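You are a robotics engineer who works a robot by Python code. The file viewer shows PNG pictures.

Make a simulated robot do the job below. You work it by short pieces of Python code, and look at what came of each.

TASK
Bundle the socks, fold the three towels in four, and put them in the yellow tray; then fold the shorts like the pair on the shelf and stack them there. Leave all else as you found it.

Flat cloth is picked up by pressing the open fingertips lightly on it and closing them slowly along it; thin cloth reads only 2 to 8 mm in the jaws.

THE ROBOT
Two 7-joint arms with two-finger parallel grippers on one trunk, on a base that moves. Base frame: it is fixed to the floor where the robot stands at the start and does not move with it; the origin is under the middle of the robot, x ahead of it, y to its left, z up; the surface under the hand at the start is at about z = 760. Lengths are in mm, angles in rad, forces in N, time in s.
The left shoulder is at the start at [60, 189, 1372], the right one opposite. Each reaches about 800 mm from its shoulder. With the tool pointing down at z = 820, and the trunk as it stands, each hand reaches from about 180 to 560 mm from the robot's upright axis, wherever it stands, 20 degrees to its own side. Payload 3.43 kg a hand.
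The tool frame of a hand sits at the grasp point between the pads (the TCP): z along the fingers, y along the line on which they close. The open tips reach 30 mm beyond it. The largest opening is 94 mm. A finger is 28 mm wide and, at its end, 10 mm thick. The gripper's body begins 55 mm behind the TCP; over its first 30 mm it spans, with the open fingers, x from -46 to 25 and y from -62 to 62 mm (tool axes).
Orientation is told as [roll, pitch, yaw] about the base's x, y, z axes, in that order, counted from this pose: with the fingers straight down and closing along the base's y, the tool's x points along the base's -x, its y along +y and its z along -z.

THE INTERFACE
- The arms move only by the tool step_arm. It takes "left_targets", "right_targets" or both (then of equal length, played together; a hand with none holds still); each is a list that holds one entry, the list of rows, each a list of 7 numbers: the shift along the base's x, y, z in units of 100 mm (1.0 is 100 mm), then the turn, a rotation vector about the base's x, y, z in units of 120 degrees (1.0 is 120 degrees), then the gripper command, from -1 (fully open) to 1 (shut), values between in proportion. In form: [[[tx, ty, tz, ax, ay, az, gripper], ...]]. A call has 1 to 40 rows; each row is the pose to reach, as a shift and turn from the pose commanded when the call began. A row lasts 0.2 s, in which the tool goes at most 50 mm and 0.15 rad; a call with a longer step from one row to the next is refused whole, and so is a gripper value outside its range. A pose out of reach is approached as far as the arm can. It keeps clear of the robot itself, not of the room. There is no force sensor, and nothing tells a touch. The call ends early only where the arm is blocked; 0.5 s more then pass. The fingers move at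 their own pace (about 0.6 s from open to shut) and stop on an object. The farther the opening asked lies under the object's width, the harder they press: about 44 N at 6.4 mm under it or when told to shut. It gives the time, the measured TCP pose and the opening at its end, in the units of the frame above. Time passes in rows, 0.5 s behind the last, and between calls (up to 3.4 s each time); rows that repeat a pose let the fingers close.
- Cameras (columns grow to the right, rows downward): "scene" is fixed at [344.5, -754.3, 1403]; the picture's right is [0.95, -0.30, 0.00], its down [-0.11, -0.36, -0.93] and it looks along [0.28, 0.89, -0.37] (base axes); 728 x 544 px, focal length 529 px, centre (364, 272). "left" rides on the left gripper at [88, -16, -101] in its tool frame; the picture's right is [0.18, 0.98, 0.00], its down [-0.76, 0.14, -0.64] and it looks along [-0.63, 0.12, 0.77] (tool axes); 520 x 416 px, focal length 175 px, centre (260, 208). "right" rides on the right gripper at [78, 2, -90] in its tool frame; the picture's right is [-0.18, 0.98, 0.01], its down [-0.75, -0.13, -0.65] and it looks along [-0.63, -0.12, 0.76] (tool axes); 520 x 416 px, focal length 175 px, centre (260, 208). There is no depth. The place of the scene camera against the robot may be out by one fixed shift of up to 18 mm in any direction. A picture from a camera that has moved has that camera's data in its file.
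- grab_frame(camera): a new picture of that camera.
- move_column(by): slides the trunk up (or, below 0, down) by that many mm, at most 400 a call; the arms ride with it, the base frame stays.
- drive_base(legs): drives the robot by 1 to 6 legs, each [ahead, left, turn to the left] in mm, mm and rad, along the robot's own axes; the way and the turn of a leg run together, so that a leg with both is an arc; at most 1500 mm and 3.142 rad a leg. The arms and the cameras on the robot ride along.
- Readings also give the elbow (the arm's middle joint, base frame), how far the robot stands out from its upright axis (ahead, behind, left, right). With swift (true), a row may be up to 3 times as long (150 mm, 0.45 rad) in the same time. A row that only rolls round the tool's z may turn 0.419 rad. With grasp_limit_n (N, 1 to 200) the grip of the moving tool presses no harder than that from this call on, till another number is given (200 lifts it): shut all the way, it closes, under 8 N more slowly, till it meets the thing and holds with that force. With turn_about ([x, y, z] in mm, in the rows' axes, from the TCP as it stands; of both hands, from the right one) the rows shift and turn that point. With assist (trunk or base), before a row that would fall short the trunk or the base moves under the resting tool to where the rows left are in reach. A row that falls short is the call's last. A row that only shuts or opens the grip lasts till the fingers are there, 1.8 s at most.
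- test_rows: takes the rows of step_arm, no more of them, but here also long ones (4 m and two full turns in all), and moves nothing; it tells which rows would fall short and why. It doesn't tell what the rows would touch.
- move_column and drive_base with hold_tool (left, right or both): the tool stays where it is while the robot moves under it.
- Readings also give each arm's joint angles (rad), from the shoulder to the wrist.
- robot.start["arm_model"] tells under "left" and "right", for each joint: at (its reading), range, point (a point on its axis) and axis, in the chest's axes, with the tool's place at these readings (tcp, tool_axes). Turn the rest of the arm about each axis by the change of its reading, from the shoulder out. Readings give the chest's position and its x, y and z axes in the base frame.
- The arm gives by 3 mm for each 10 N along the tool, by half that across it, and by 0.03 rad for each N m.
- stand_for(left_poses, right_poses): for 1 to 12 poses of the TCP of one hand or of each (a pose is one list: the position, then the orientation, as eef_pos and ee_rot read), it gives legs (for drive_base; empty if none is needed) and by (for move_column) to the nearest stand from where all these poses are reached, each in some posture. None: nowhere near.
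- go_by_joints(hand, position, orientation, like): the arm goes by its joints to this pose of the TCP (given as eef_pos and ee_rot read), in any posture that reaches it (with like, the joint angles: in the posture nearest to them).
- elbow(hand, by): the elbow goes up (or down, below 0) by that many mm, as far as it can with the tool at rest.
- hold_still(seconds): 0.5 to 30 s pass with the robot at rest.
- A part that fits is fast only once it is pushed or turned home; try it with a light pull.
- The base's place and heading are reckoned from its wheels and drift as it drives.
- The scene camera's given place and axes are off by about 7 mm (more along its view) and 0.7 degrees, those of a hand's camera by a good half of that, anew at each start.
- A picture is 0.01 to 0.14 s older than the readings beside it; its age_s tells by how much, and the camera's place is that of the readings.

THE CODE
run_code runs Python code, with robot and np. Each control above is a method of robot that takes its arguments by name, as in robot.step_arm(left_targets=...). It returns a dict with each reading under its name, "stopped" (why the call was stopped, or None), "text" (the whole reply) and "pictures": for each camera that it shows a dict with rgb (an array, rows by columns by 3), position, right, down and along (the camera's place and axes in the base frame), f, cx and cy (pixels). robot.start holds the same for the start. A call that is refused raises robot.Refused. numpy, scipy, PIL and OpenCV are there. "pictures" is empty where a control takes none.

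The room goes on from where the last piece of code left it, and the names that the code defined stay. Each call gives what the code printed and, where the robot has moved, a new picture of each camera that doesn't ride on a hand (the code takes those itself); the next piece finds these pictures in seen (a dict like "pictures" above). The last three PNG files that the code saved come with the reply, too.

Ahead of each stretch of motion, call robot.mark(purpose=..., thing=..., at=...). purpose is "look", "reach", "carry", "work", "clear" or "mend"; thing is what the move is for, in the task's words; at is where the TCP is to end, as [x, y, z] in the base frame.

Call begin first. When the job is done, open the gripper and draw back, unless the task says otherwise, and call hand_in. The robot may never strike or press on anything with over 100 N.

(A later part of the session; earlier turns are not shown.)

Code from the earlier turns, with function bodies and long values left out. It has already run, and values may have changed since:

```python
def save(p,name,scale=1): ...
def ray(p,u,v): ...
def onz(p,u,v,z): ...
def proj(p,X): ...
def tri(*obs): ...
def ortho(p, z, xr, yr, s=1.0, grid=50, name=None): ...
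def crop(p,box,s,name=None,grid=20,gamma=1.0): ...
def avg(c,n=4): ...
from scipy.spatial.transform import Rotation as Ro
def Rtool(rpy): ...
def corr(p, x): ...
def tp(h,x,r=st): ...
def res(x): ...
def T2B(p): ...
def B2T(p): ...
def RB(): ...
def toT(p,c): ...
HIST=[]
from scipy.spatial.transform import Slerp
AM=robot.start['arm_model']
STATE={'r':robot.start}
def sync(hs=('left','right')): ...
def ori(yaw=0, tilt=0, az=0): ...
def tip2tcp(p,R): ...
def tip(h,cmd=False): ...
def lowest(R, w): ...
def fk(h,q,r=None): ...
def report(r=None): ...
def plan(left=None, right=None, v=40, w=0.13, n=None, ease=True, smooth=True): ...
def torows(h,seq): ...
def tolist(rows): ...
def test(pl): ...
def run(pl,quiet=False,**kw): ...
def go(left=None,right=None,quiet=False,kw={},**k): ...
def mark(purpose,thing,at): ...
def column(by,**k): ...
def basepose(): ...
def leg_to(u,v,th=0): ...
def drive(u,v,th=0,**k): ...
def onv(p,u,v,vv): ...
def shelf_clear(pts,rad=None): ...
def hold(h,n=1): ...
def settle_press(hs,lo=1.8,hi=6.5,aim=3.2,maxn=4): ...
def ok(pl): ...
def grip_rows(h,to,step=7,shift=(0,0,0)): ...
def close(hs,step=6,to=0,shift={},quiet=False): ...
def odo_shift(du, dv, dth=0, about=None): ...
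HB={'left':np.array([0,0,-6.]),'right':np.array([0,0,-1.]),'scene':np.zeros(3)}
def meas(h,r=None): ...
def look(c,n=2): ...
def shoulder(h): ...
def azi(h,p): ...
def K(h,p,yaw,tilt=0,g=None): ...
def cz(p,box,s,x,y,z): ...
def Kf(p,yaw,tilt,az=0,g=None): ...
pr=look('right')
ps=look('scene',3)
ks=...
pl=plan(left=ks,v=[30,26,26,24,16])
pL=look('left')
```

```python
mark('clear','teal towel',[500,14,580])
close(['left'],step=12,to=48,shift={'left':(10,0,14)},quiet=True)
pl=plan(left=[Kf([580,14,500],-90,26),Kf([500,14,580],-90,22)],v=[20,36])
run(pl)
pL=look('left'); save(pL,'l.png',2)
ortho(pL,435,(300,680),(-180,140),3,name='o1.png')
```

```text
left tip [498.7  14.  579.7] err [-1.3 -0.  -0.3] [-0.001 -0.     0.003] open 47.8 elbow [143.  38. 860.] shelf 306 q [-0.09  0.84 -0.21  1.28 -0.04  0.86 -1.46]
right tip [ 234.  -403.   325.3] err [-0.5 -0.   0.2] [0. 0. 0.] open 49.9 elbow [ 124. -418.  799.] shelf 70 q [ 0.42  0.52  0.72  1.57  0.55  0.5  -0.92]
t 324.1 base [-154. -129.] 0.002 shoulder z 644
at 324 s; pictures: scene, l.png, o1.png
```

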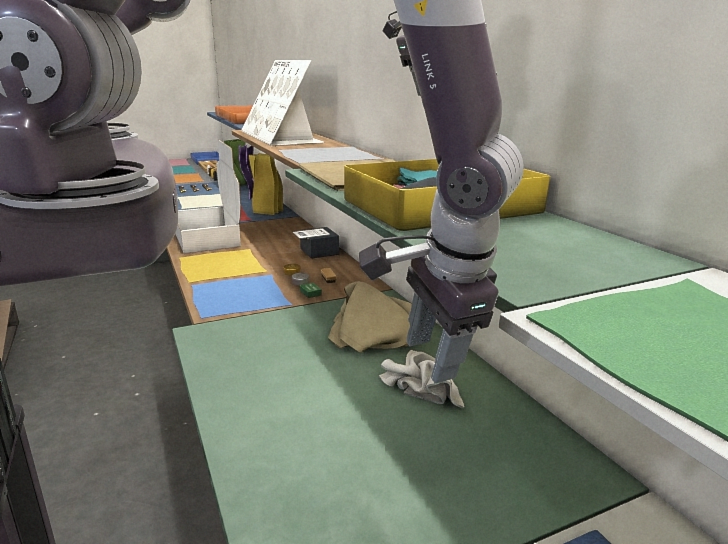

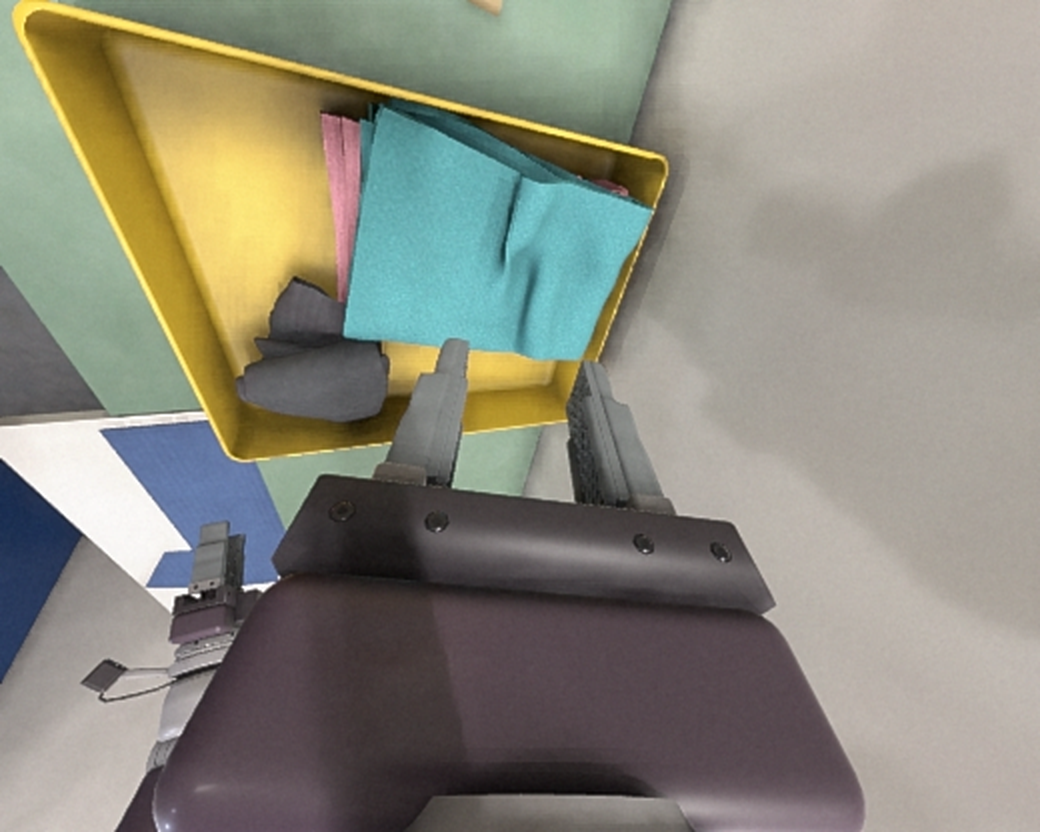

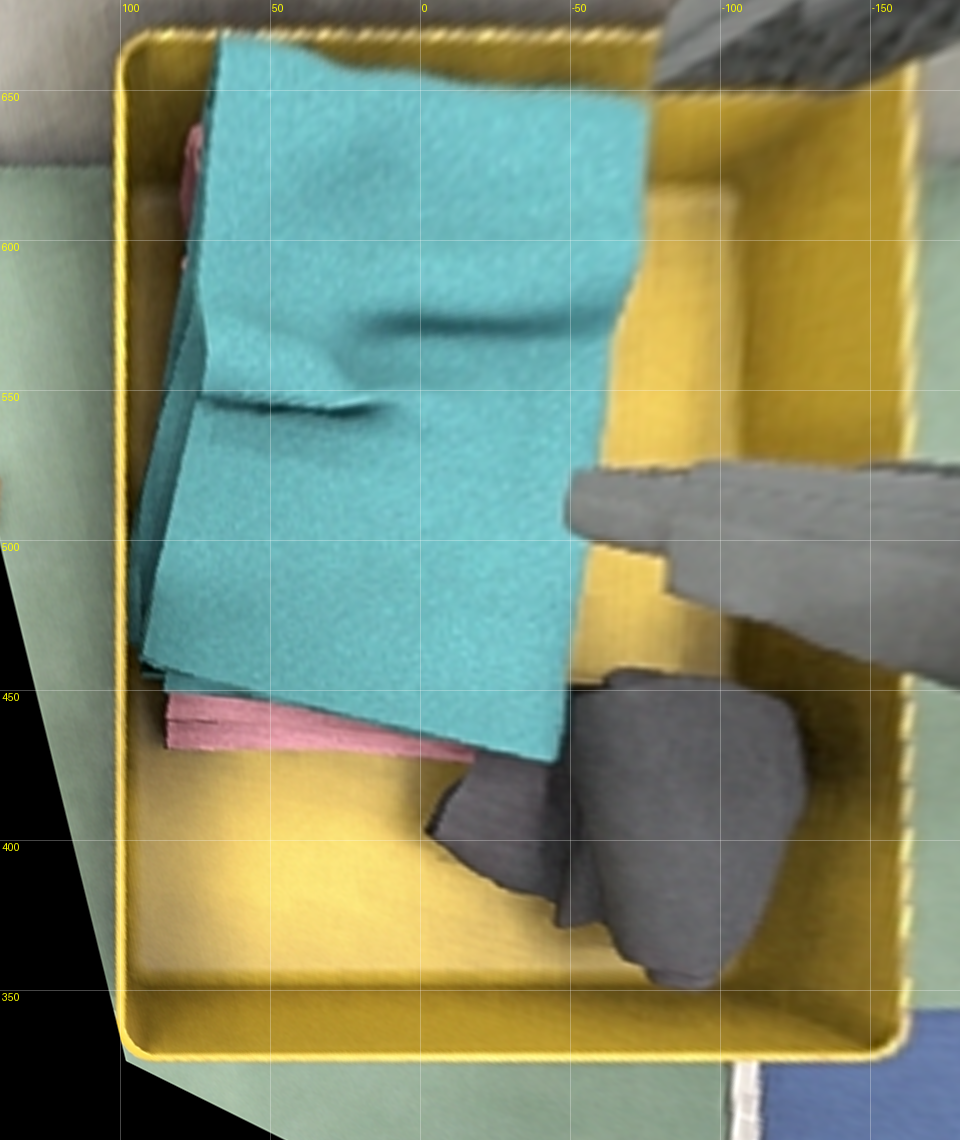

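```python
ps=look('scene',6)
crop(ps,(370,335,480,420),9,'c1.png',grid=10,gamma=0.8)
pr=look('right',4); save(pr,'r.png',2)
for i,p in enumerate(HIST):
    if i>len(HIST)-40: print(i,p['rgb'].shape[1],p['position'].round(),p['along'].round(2))
pts,_=fk('left',STATE['r']['left_joint angles'],STATE['r']); print(np.round(pts)); print(np.linalg.norm(np.diff(pts,axis=0),axis=1).round())
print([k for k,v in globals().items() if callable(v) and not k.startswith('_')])
```

```text
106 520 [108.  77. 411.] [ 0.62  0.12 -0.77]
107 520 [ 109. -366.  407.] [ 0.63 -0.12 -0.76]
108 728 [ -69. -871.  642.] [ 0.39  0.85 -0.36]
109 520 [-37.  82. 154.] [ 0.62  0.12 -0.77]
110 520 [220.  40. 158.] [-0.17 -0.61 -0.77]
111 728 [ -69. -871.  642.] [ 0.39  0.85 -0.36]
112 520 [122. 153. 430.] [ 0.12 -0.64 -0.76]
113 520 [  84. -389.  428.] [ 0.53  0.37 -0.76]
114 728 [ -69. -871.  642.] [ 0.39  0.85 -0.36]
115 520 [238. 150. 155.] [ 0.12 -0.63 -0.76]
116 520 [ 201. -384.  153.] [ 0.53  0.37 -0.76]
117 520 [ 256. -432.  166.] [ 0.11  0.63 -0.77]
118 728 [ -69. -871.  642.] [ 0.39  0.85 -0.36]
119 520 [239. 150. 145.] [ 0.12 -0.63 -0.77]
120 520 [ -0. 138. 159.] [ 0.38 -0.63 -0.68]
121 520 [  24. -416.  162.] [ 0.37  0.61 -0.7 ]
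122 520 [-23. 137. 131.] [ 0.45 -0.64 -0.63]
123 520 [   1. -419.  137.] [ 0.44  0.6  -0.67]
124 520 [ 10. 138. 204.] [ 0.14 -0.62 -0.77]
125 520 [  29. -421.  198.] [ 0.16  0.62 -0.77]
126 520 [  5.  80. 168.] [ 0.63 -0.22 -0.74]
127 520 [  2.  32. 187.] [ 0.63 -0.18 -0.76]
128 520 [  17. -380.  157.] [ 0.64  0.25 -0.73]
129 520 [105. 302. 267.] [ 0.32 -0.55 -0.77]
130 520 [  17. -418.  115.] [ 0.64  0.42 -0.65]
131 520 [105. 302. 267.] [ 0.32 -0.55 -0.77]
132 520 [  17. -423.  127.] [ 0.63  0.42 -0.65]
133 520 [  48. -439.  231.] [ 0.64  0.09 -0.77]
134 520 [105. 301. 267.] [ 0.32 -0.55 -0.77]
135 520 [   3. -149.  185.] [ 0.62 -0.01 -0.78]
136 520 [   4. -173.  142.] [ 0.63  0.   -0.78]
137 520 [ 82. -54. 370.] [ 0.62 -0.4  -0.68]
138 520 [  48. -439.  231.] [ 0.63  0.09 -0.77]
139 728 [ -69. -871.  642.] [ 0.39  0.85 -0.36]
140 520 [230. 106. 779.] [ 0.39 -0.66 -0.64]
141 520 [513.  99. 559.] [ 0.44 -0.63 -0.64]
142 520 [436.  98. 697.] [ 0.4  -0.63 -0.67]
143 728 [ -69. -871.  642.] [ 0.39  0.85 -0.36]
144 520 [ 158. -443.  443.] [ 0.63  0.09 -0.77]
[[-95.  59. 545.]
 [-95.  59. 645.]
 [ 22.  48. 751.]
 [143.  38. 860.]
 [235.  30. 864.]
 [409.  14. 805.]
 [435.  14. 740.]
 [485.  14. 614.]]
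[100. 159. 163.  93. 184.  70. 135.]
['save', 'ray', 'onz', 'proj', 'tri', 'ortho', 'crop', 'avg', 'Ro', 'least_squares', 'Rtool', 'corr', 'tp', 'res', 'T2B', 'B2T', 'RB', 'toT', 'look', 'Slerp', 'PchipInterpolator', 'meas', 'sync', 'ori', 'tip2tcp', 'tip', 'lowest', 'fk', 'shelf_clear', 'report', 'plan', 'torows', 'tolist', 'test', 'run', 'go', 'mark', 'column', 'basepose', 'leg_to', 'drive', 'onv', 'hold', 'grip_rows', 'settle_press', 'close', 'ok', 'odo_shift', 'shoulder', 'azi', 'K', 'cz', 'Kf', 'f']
at 324 s; pictures: c1.png, r.png
```

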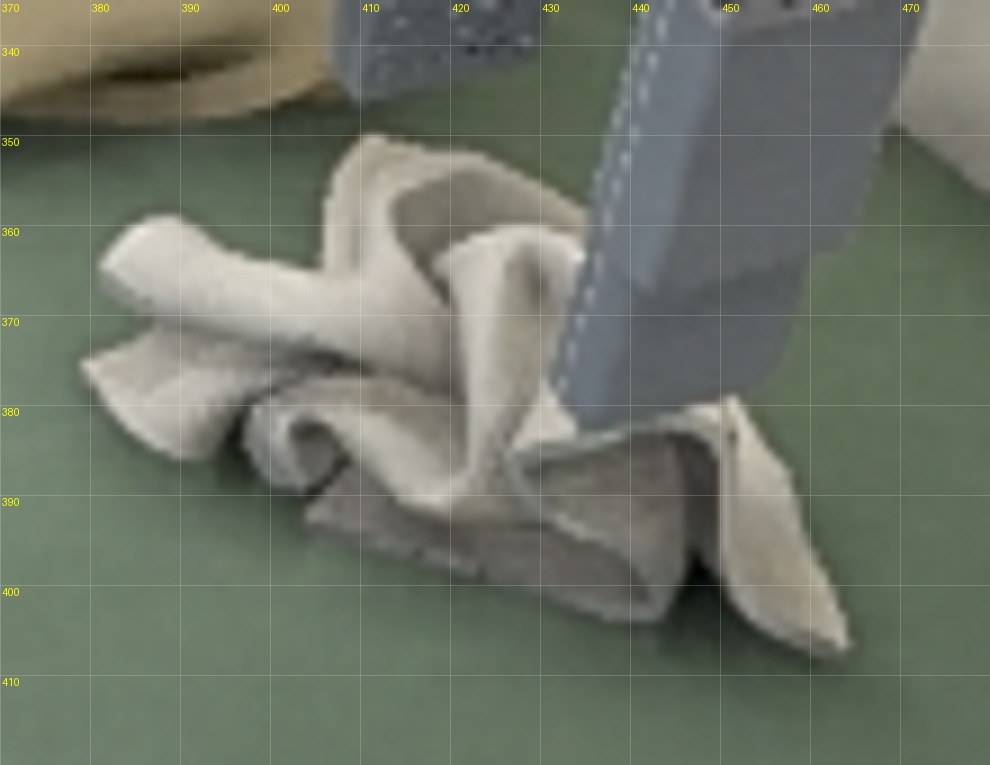

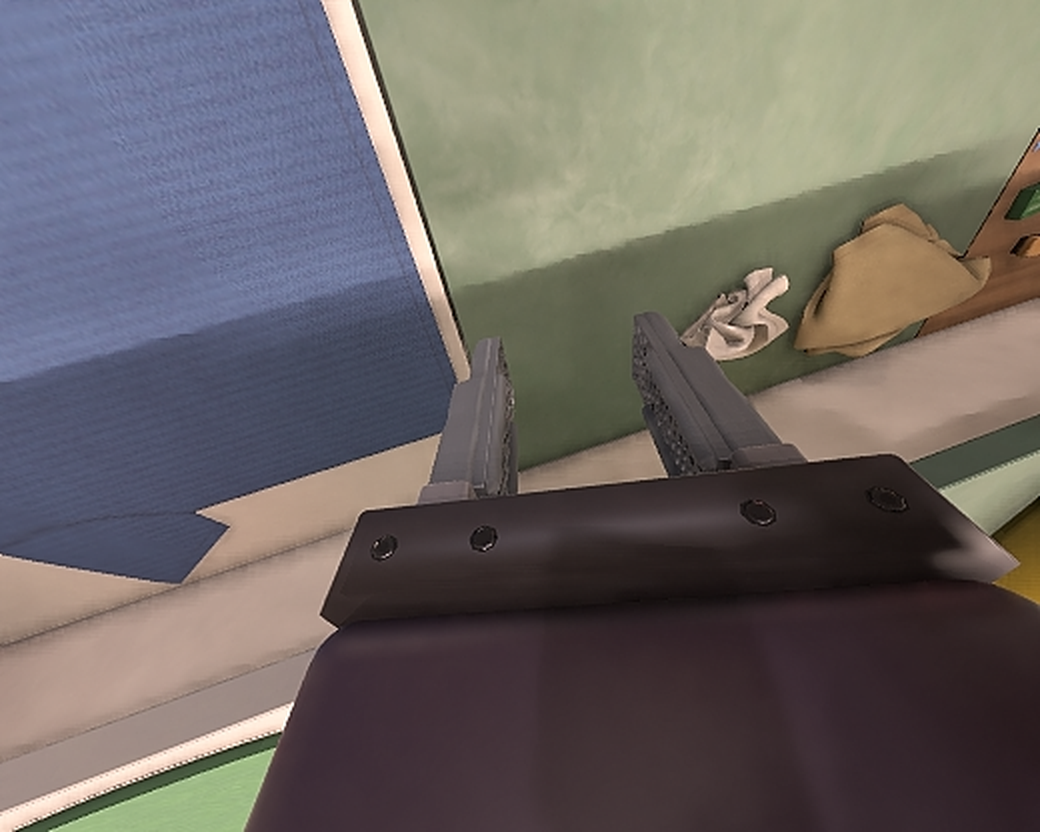

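```python
mark('reach','white towel',[497,-140,5])
pl=plan(left=[Kf([390,18,565],-45,22,0,42),Kf([298,22,520],0,22,0,40)],right=[Kf([250,-350,420],0,18,40,44),Kf([288,-285,505],0,22,5,40)],v=42)
print(ok(pl))
run(pl,quiet=True)
drive(-192,-40)
column(-300)
pL=look('left',3); pr=look('right',3); save(pL,'l.png',2); save(pr,'r.png',2)
```

```text
14 rows: every row is in reach
True
left tip [258.4 116.2 520.1] err [0. 0. 0.] [0. 0. 0.] open 41.9 elbow [-20. 140. 941.] shelf 272 q [-0.12  0.23  0.07  2.2  -0.18  0.27  0.29]
right tip [ 249.  -191.7  506.4] err [0. 0. 0.] [0. 0. 0.] open 40.0 elbow [ -17. -213.  934.] shelf 259 q [-0.09  0.16  0.25  2.15  0.    0.19  0.08]
t 329.1 base [-194.  -36.] 0.0 shoulder z 644
left tip [259.3 113.9 220.7] err [0. 0. 0.] [0. 0. 0.] open 41.9 elbow [-20. 136. 641.] shelf 80 q [-0.12  0.23  0.07  2.2  -0.18  0.27  0.28]
right tip [ 249.9 -194.8  205.8] err [0. 0. 0.] [0. 0. 0.] open 40.0 elbow [ -17. -217.  634.] shelf 90 q [-0.09  0.16  0.25  2.15  0.    0.19  0.08]
t 333.3 base [-194.  -36.] 0.0 shoulder z 344
at 333 s; pictures: scene, l.png, r.png
```

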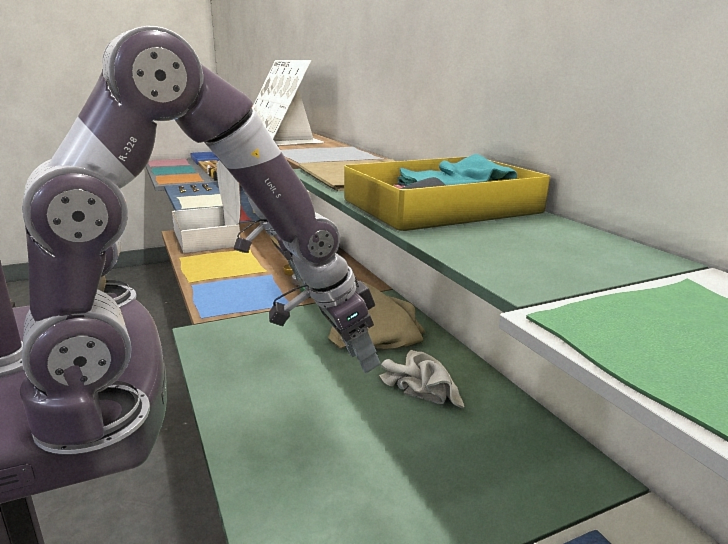

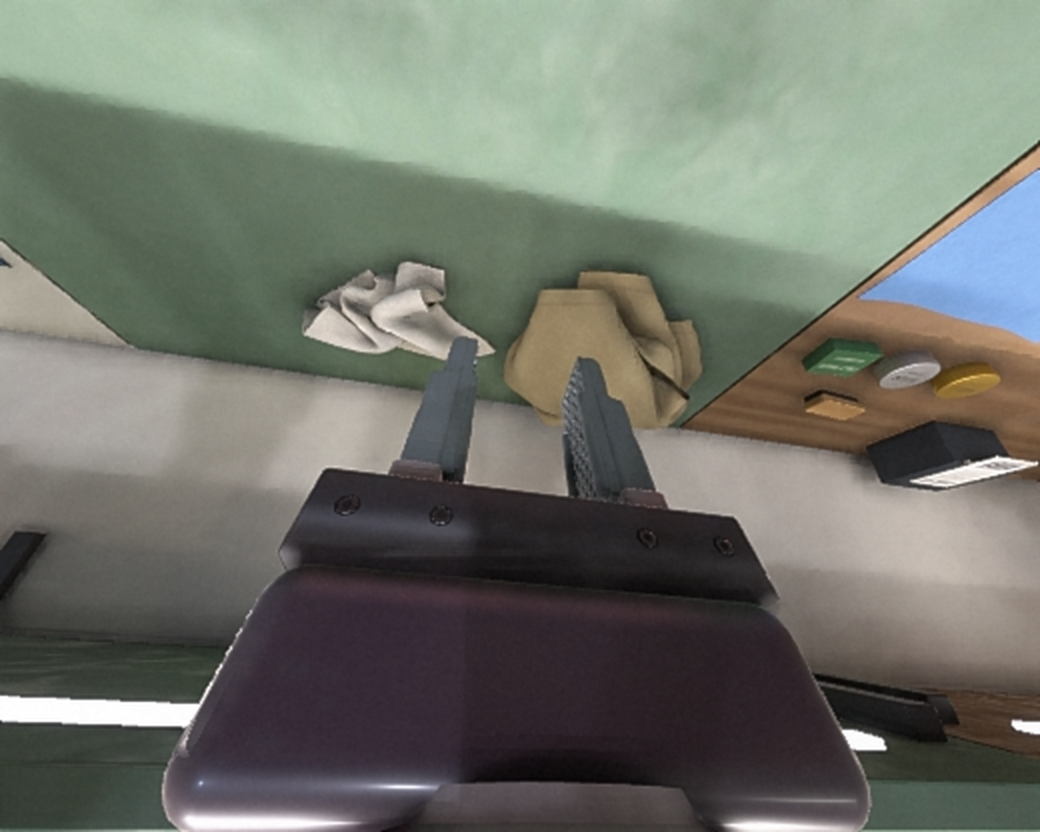

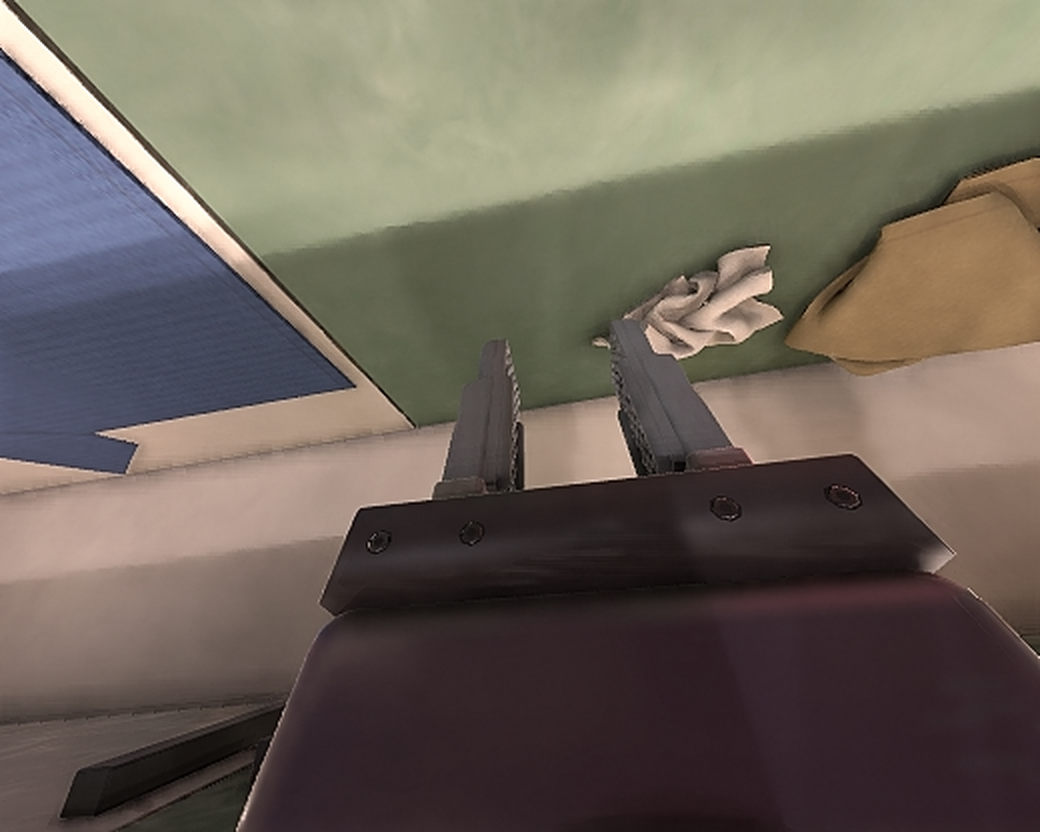

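```python
pL=look('left',8); pr=look('right',8); ps=look('scene',8)
bL=(140,120,260,190); bR=(285,110,405,190); bS=(370,335,480,420)
crop(pL,bL,9,'c1.png',grid=10,gamma=0.9)
crop(pr,bR,9,'c2.png',grid=10,gamma=0.9)
crop(ps,bS,9,'c3.png',grid=10,gamma=0.9)
```

```text
at 333 s; pictures: c1.png, c2.png, c3.png
```

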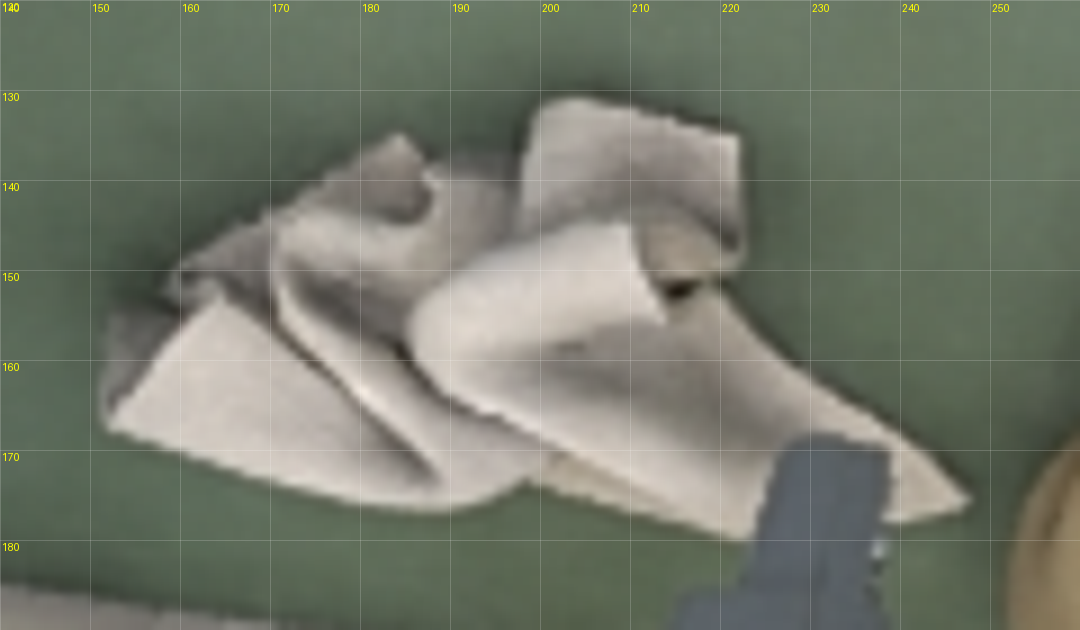

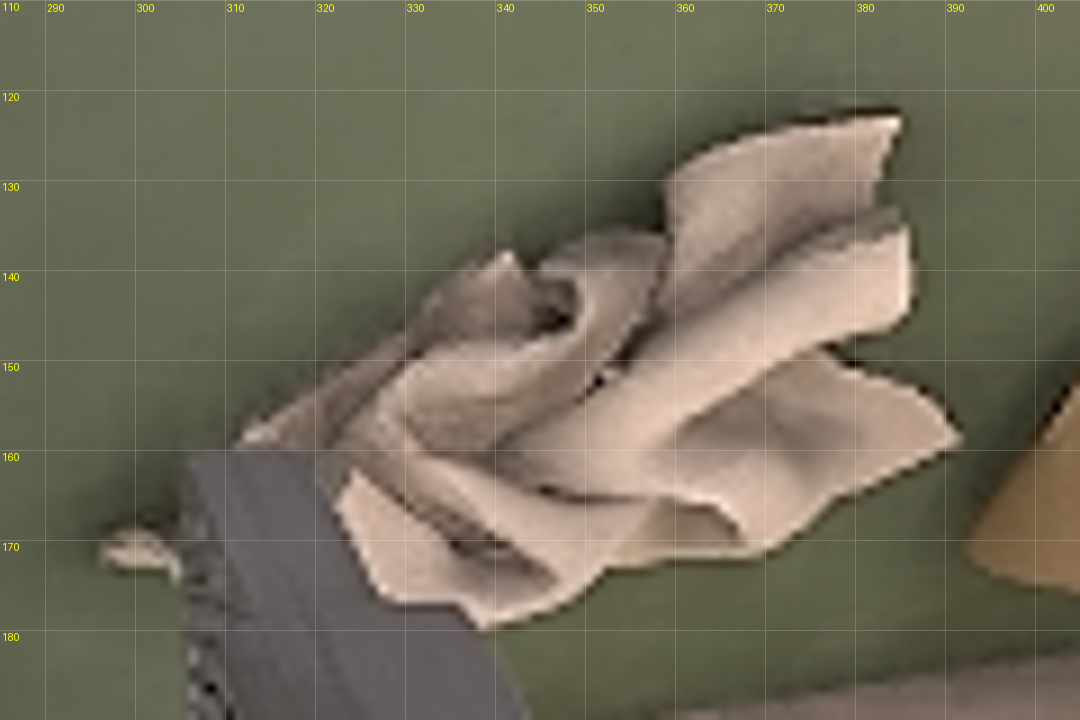

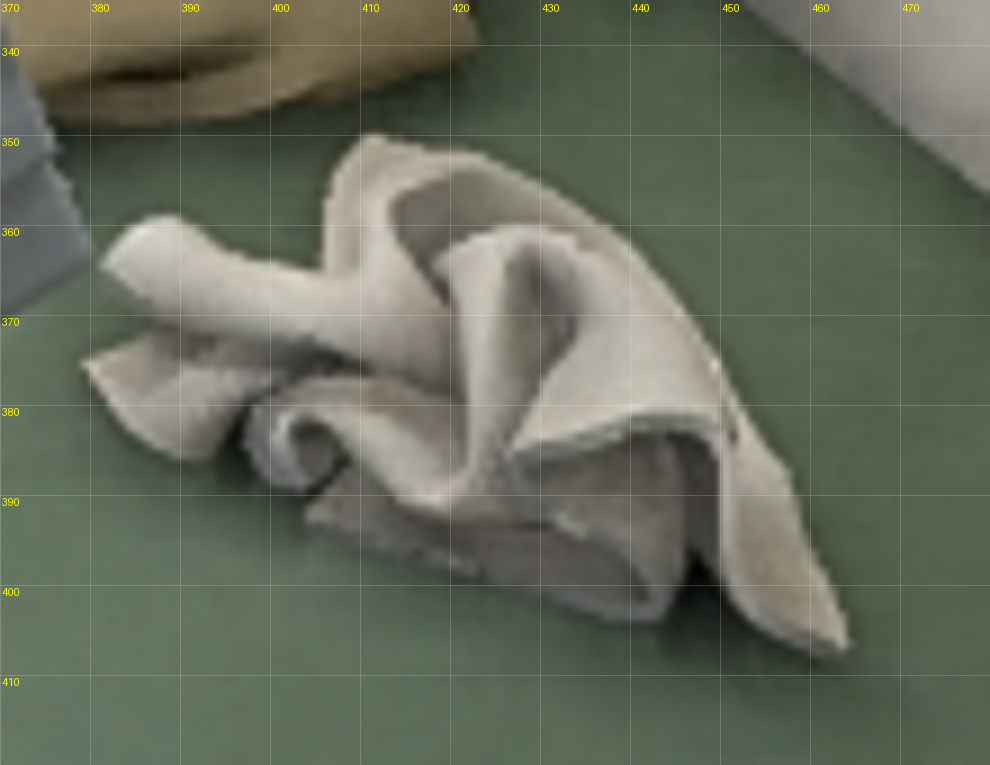

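```python
def P(p,b,s,x,y): return (p,b[0]+x/s,b[1]+y/s)
print('C',tri(P(pL,bL,9,738,135),P(pr,bR,9,901,117),P(ps,bS,9,80,366)))
print('D',tri(P(pL,bL,9,402,133),P(pr,bR,9,510,250),P(ps,bS,9,305,518)))
print('B',tri(P(pL,bL,9,970,500),P(pr,bR,9,962,438)))
print('A',tri(P(pr,bR,9,98,550),P(ps,bS,9,850,648)))
print('roll end',tri(P(pL,bL,9,630,225),P(pr,bR,9,907,228),P(ps,bS,9,100,262)))
print('DA mid',tri(P(pL,bL,9,165,290),P(pr,bR,9,235,440),P(ps,bS,9,660,618)))
print('loop',tri(P(pL,bL,9,220,290),P(pr,bR,9,353,468),P(ps,bS,9,508,462)))
for nm,p,b,x,y in [('C',pL,bL,738,135),('C',pr,bR,901,117),('C',ps,bS,80,366),('B',pL,bL,970,500),('B',pr,bR,962,438),('D',pL,bL,402,133),('D',pr,bR,510,250),('D',ps,bS,305,518),('A',pr,bR,98,550),('A',ps,bS,850,648)]:
    print(nm,cz(p,b,9,x,y,3))
ortho(pL,5,(330,680),(-200,450),1.6,name='o1.png'); ortho(pr,5,(330,680),(-200,450),1.6,name='o2.png'); ortho(ps,5,(330,680),(-200,450),1.6,name='o3.png')
```

```text
C (array([396.9,  39.4,  -0.5]), [0.6, 2.3, 2.9])
D (array([415.3, -41.5,  -0.8]), [0.4, 1.7, 2.0])
B (array([515.9, 108.4,   2.2]), [0.6, 0.6])
A (array([ 503.4, -136.4,   -2.2]), [0.6, 0.6])
roll end (array([392.4,  22.4,  38.9]), [1.1, 0.9, 2.0])
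DA mid (array([ 468.3, -107.9,    3.6]), [8.6, 8.3, 5.8])
loop (array([444.6, -82.1,  31.7]), [0.4, 1.8, 2.2])
C [394.7  40.1   3. ]
C [396.7  38.3   3. ]
C [390.9  31.    3. ]
B [514.  108.4   3. ]
B [515.8 108.1   3. ]
D [412.3 -40.1   3. ]
D [413.8 -42.1   3. ]
D [410.3 -48.9   3. ]
A [ 497.7 -137.4    3. ]
A [ 498. -143.    3.]
at 333 s; pictures: o1.png, o2.png, o3.png
```

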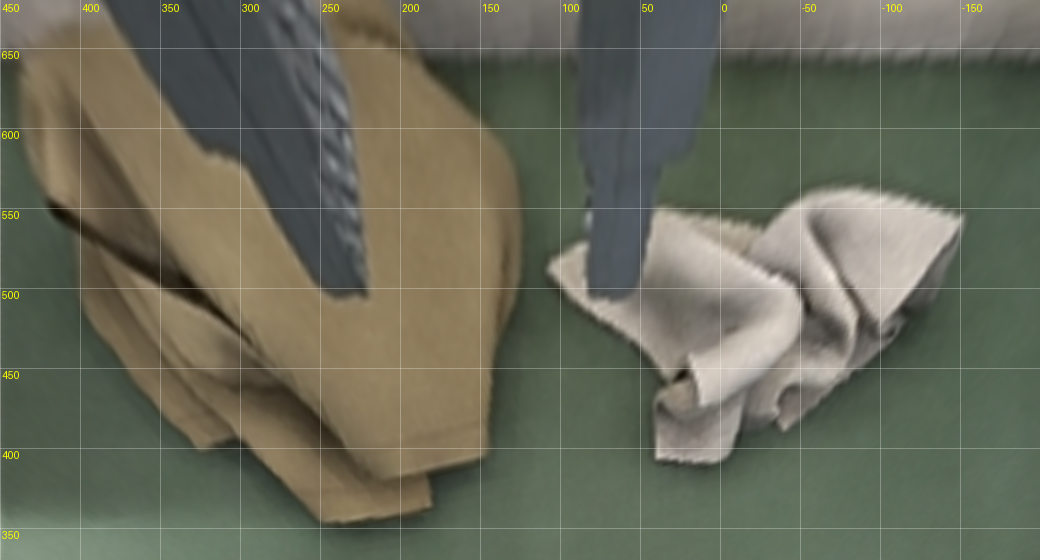

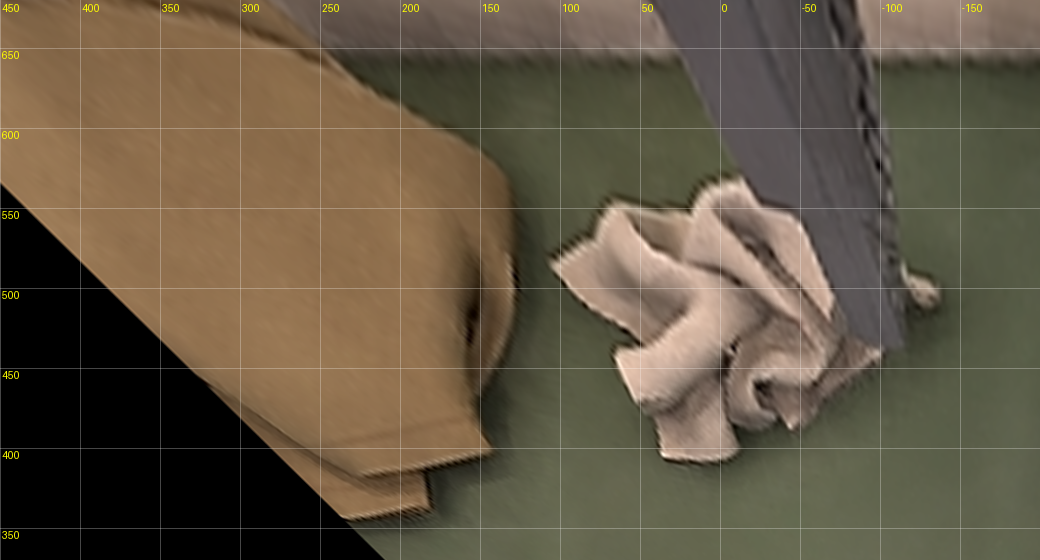

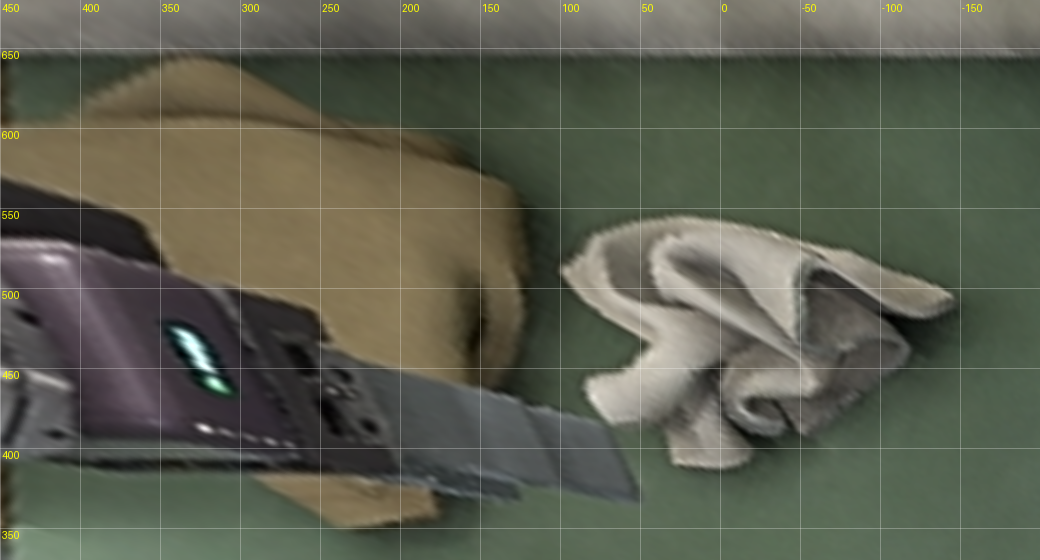

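```python
def ik(h,q,p,R,r=None,it=30,wt=np.array([1,1,1,1,1,1,1.])):
    q=np.array(q,float); lim=np.array(AM[h]['range'])
    def er(q):
        pts,Rq=fk(h,q,r); return np.r_[(p-HB[h]-pts[-1]),200*Ro.from_matrix(R@Rq.T).as_rotvec()]
    for k in range(it):
        e=er(q)
        if np.linalg.norm(e)<0.3: break
        J=np.stack([(e-er(q+1e-4*np.eye(7)[i]))/1e-4 for i in range(7)],1)*wt
        dq=wt*(J.T@np.linalg.solve(J@J.T+25*np.eye(6),e)); dq*=min(1,0.3/np.abs(dq).max())
        q=np.clip(q+dq,lim[:,0],lim[:,1])
    return q,np.linalg.norm(er(q))
def pred(pl,every=2):
    for h,rows in pl.items():
        q=np.array(STATE['r'][h+'_joint angles']); out=[]
        for i,(p,R,g) in enumerate(rows):
            q,e=ik(h,q,p,R); pts,_=fk(h,q); out.append((round(shelf_clear(pts)),round(e),q.round(2)))
        print(h,'shelf',[o[0] for o in out],'res',max(o[1] for o in out),'j6',[float(o[2][5]) for o in out[::every]],'q end',out[-1][2])
pl=plan(left=[K('left',[370,105,105],0,34,36),K('left',[470,94,48],0,34,36)],right=[K('right',[360,-165,100],0,34,36),K('right',[455,-138,52],0,34,36)],v=[40,30])
pred(pl); print(ok(pl))
pl2=plan(left=[K('left',[370,105,105],0,34,36),K('left',[470,94,48],0,34,36),K('left',[512,92,5],0,27,36)],right=[K('right',[360,-165,100],0,34,36),K('right',[455,-138,52],0,34,36),K('right',[500,-125,5],0,27,36)],v=[40,30,10])
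pred(pl2); print(ok(pl2))
```

```text
left shelf [71, 61, 59, 62, 65, 54, 42, 29, 17, 11] res 0 j6 [0.21, 0.04, 0.0, -0.0, 0.0] q end [-0.09  1.01  0.2   1.34 -0.67  0.    0.77]
right shelf [82, 76, 75, 77, 72, 57, 44, 32, 23, 20] res 0 j6 [0.14, -0.07, -0.22, -0.15, -0.05] q end [-0.15  0.96  0.27  1.35  0.   -0.03  0.15]
10 rows: every row is in reach
True
left shelf [70, 60, 60, 63, 62, 46, 29, 15, 7, 4, 4, 4, 6, 8, 9, 9] res 0 j6 [0.2, 0.04, 0.0, 0.0, 0.0, 0.12, 0.25, 0.34] q end [-0.09  1.5  -0.28  1.09  0.    0.36  0.09]
right shelf [82, 75, 75, 77, 68, 49, 33, 22, 18, 15, 12, 12, 13, 15, 17, 17] res 0 j6 [0.13, -0.09, -0.22, -0.11, -0.0, 0.12, 0.24, 0.33] q end [-0.16  1.33  0.07  0.93  0.    0.34  0.16]
16 rows: every row is in reach
True
at 333 s; pictures: scene
```

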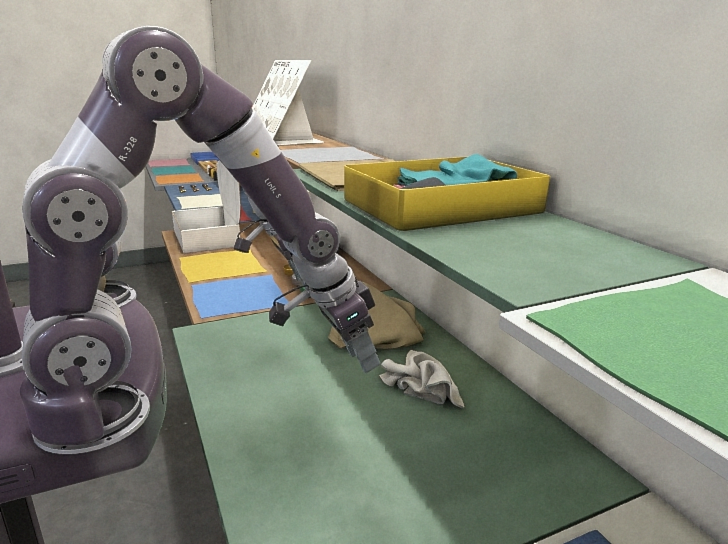

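```python
import copy
def predr(h,keys,dz=0,du=0,dv=0,q0=None,n=5,show=True):
    r=dict(STATE['r']); r['chest position']=list(np.array(r['chest position'])+RB()@np.array([du,dv,dz]))
    q=np.array(q0 if q0 is not None else r[h+'_joint angles']); pts,R=fk(h,q,r); p=pts[-1]+HB[h]; out=[]
    for k in keys:
        p1=np.array(k[0],float)-30*k[1][:,2]; sl=Slerp([0,1],Ro.from_matrix(np.array([R,k[1]])))
        o=[]
        for s in np.linspace(0,1,n+1)[1:]:
            q,e=ik(h,q,p+(p1-p)*s,sl(s).as_matrix(),r); pts,_=fk(h,q,r); o.append((round(shelf_clear(pts)),round(e),round(float(q[5]),2)))
        p,R=p1,k[1]
        if show: print(h,np.round(k[0]),'shelf',min(x[0] for x in o),'res',max(x[1] for x in o),'j6',[x[2] for x in o],q.round(2))
    return q
for dz in (-40,-80):
    print(dz)
    predr('left',[K('left',[370,105,90],0,28,36),K('left',[470,94,48],0,30,36),K('left',[512,92,5],0,27,36)],dz=dz)
    predr('right',[K('right',[360,-165,90],0,28,36),K('right',[455,-138,52],0,30,36),K('right',[500,-125,5],0,25,36)],dz=dz)
print(STATE['r']['text'])
```

```text
-40
left [370 105  90] shelf 46 res 0 j6 [0.21, 0.15, 0.1, 0.06, 0.03] [-0.09  0.67  0.07  1.88 -0.07  0.03  0.16]
left [470  94  48] shelf 6 res 0 j6 [0.05, 0.07, 0.1, 0.14, 0.18] [-0.09  1.03 -0.03  1.44  0.    0.18  0.09]
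left [512  92   5] shelf 5 res 0 j6 [0.21, 0.25, 0.29, 0.34, 0.39] [-0.09  1.31 -0.11  1.08  0.    0.39  0.09]
right [ 360 -165   90] shelf 57 res 0 j6 [0.14, 0.1, 0.07, 0.04, 0.02] [-0.13  0.57  0.28  1.79  0.01  0.02  0.12]
right [ 455 -138   52] shelf 15 res 0 j6 [0.04, 0.06, 0.09, 0.12, 0.16] [-0.15  0.91  0.17  1.37  0.    0.16  0.15]
right [ 500 -125    5] shelf 13 res 0 j6 [0.21, 0.26, 0.31, 0.38, 0.45] [-0.16  1.26  0.03  0.97  0.    0.45  0.16]
-80
left [370 105  90] shelf 49 res 0 j6 [0.23, 0.2, 0.17, 0.15, 0.13] [-0.09  0.58  0.07  1.87 -0.    0.13  0.09]
left [470  94  48] shelf 14 res 0 j6 [0.15, 0.17, 0.19, 0.22, 0.25] [-0.09  0.94 -0.01  1.44  0.    0.25  0.09]
left [512  92   5] shelf 14 res 0 j6 [0.28, 0.32, 0.36, 0.4, 0.44] [-0.09  1.21 -0.08  1.1   0.    0.44  0.09]
right [ 360 -165   90] shelf 60 res 0 j6 [0.17, 0.15, 0.14, 0.13, 0.12] [-0.13  0.49  0.24  1.81  0.    0.12  0.12]
right [ 455 -138   52] shelf 23 res 0 j6 [0.13, 0.15, 0.17, 0.2, 0.23] [-0.15  0.84  0.15  1.41  0.    0.23  0.15]
right [ 500 -125    5] shelf 21 res 0 j6 [0.27, 0.32, 0.37, 0.43, 0.49] [-0.16  1.17  0.02  1.02  0.    0.49  0.16]
time_s: 333.3
left_eef_pos: [521.5, 254.1, 1011.5]
left_ee_rot: [0.002, -0.382, 0.133]
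left_opening: 41.9
left_joint angles: [-0.119, 0.227, 0.072, 2.197, -0.178, 0.271, 0.283]
left_elbow: [254.1, 241.2, 1398.0]
right_eef_pos: [553.1, -54.0, 991.6]
right_ee_rot: [0.035, -0.382, 0.127]
right_opening: 40.0
right_joint angles: [-0.087, 0.155, 0.251, 2.155, 0.003, 0.194, 0.082]
right_elbow: [303.9, -108.9, 1389.9]
trunk travel left (down, up): [-674.0, 316.0]
robot x, y, heading: [102.7, 47.1, 0.133]
stands out: [470.0, 260.0, 260.0, 260.0]
chest position: [105.0, 44.7, 1101.4]
chest axes: [[0.9915, 0.1299, -0.0013], [-0.1299, 0.9915, 0.0], [0.0013, 0.0001, 1.0]]
at 333 s; pictures: none, as the robot has not moved
```

```python
column(-75)
pl=plan(left=[K('left',[365,104,95],0,29,36),K('left',[468,94,50],0,33,36)],right=[K('right',[355,-165,95],0,28,36),K('right',[452,-140,55],0,32,36)],v=[38,28])
pred(pl); 
if ok(pl): run(pl)
pL=look('left',4); pr=look('right',4); save(pL,'l.png',2); save(pr,'r.png',2)
```

```text
left tip [259.  113.4 145.9] err [0. 0. 0.] [0. 0. 0.] open 41.9 elbow [-19. 136. 566.] shelf 97 q [-0.12  0.23  0.07  2.2  -0.18  0.27  0.29]
right tip [ 249.3 -194.6  131.3] err [0. 0. 0.] [0. 0. 0.] open 40.0 elbow [ -17. -217.  559.] shelf 114 q [-0.09  0.15  0.26  2.15  0.    0.19  0.08]
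t 334.8 base [-194.  -36.] 0.0 shoulder z 270
left shelf [88, 76, 63, 54, 43, 33, 25, 22, 20] res 0 j6 [0.24, 0.13, 0.09, 0.12, 0.14] q end [-0.09  0.91  0.02  1.5   0.    0.14  0.09]
right shelf [104, 89, 73, 61, 49, 39, 32, 28, 27] res 0 j6 [0.18, 0.13, 0.12, 0.14, 0.15] q end [-0.15  0.81  0.18  1.44  0.    0.15  0.15]
9 rows: every row is in reach
left tip [468.7  94.   49.8] err [ 0.7 -0.1 -0.2] [0.001 0.001 0.002] open 35.9 elbow [137. 124. 437.] shelf 20 q [-0.09  0.89  0.04  1.5  -0.02  0.13  0.12]
right tip [ 452.5 -140.2   54.2] err [ 0.6 -0.1 -0.7] [-0.001  0.004 -0.003] open 35.9 elbow [ 128. -188.  440.] shelf 27 q [-0.15  0.8   0.19  1.45 -0.01  0.15  0.16]
t 337.6 base [-194.  -36.] 0.0 shoulder z 270
at 338 s; pictures: scene, l.png, r.png
```

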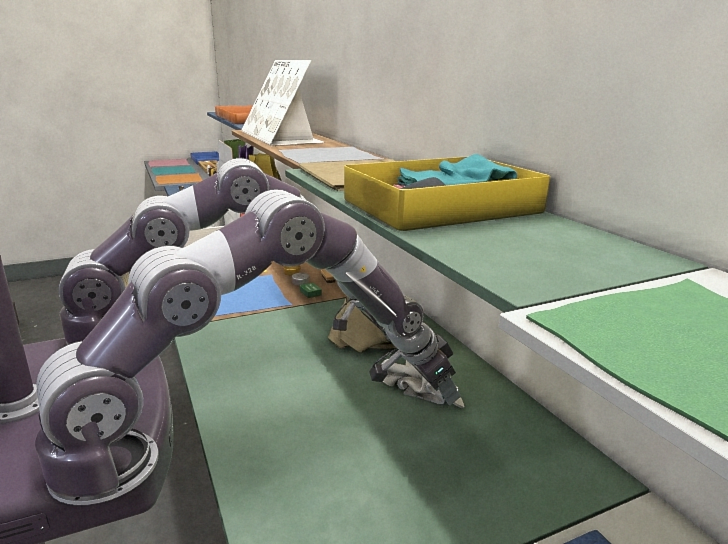

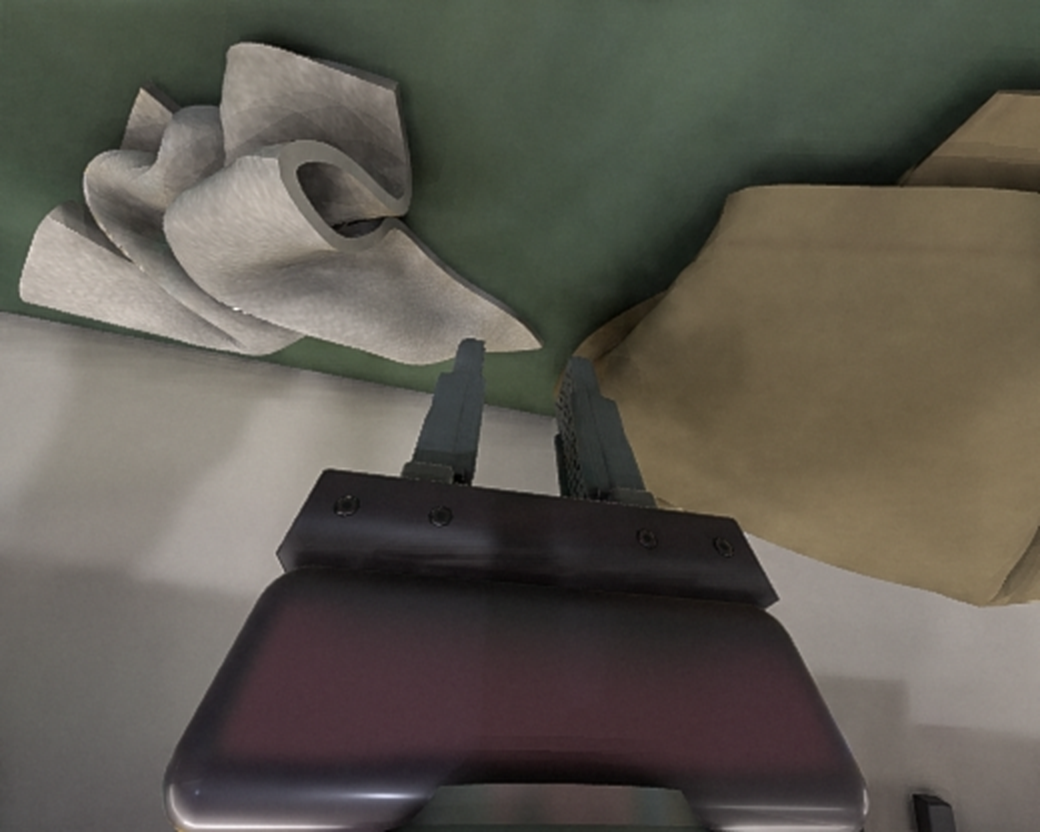

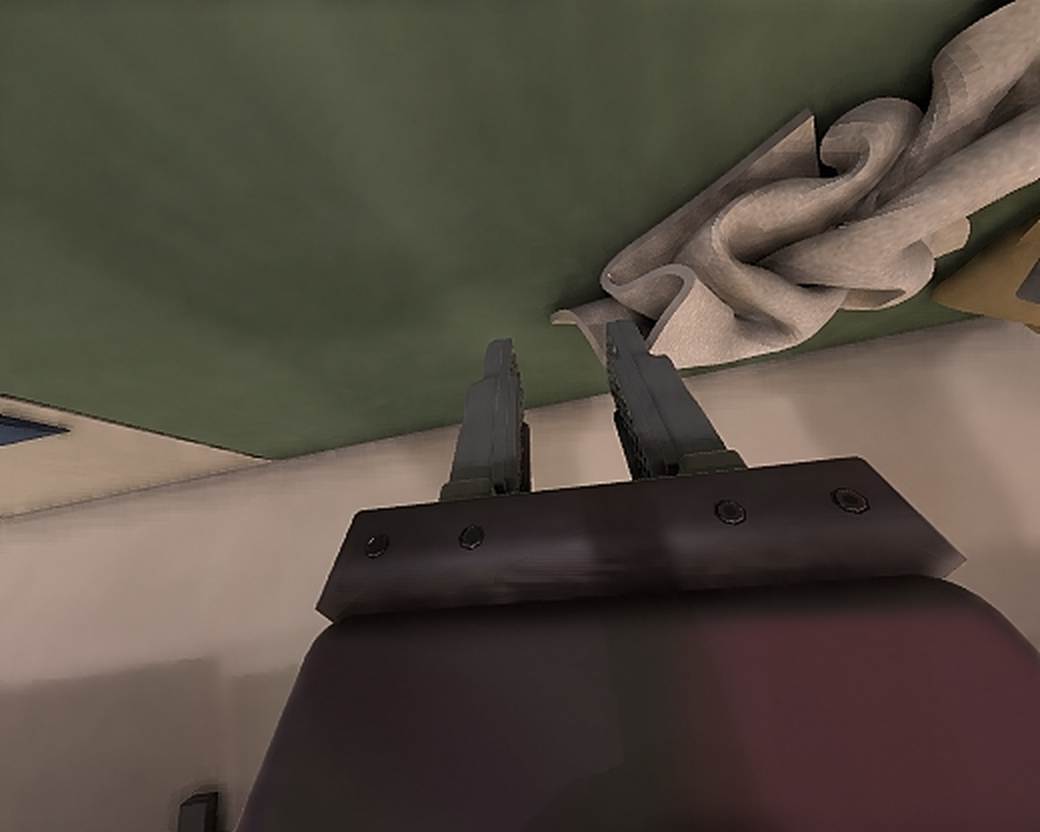

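```python
print('B',onz(pL,271,173.5,3).round(1),'C',onz(pL,199,41,4).round(1))
print('A',onz(pr,276,160,3).round(1),'D',onz(pr,405,54,4).round(1))
crop(pr,(260,120,360,200),10,'c1.png',grid=10,gamma=0.7)
ortho(pL,4,(430,600),(-20,200),4,grid=20,name='o1.png'); ortho(pr,4,(430,600),(-200,20),4,grid=20,name='o2.png')
```

```text
B [520.6 108.7   3. ] C [394.5  41.8   4. ]
A [ 499.7 -136.2    3. ] D [410.2 -46.2   4. ]
at 338 s; pictures: c1.png, o1.png, o2.png
```

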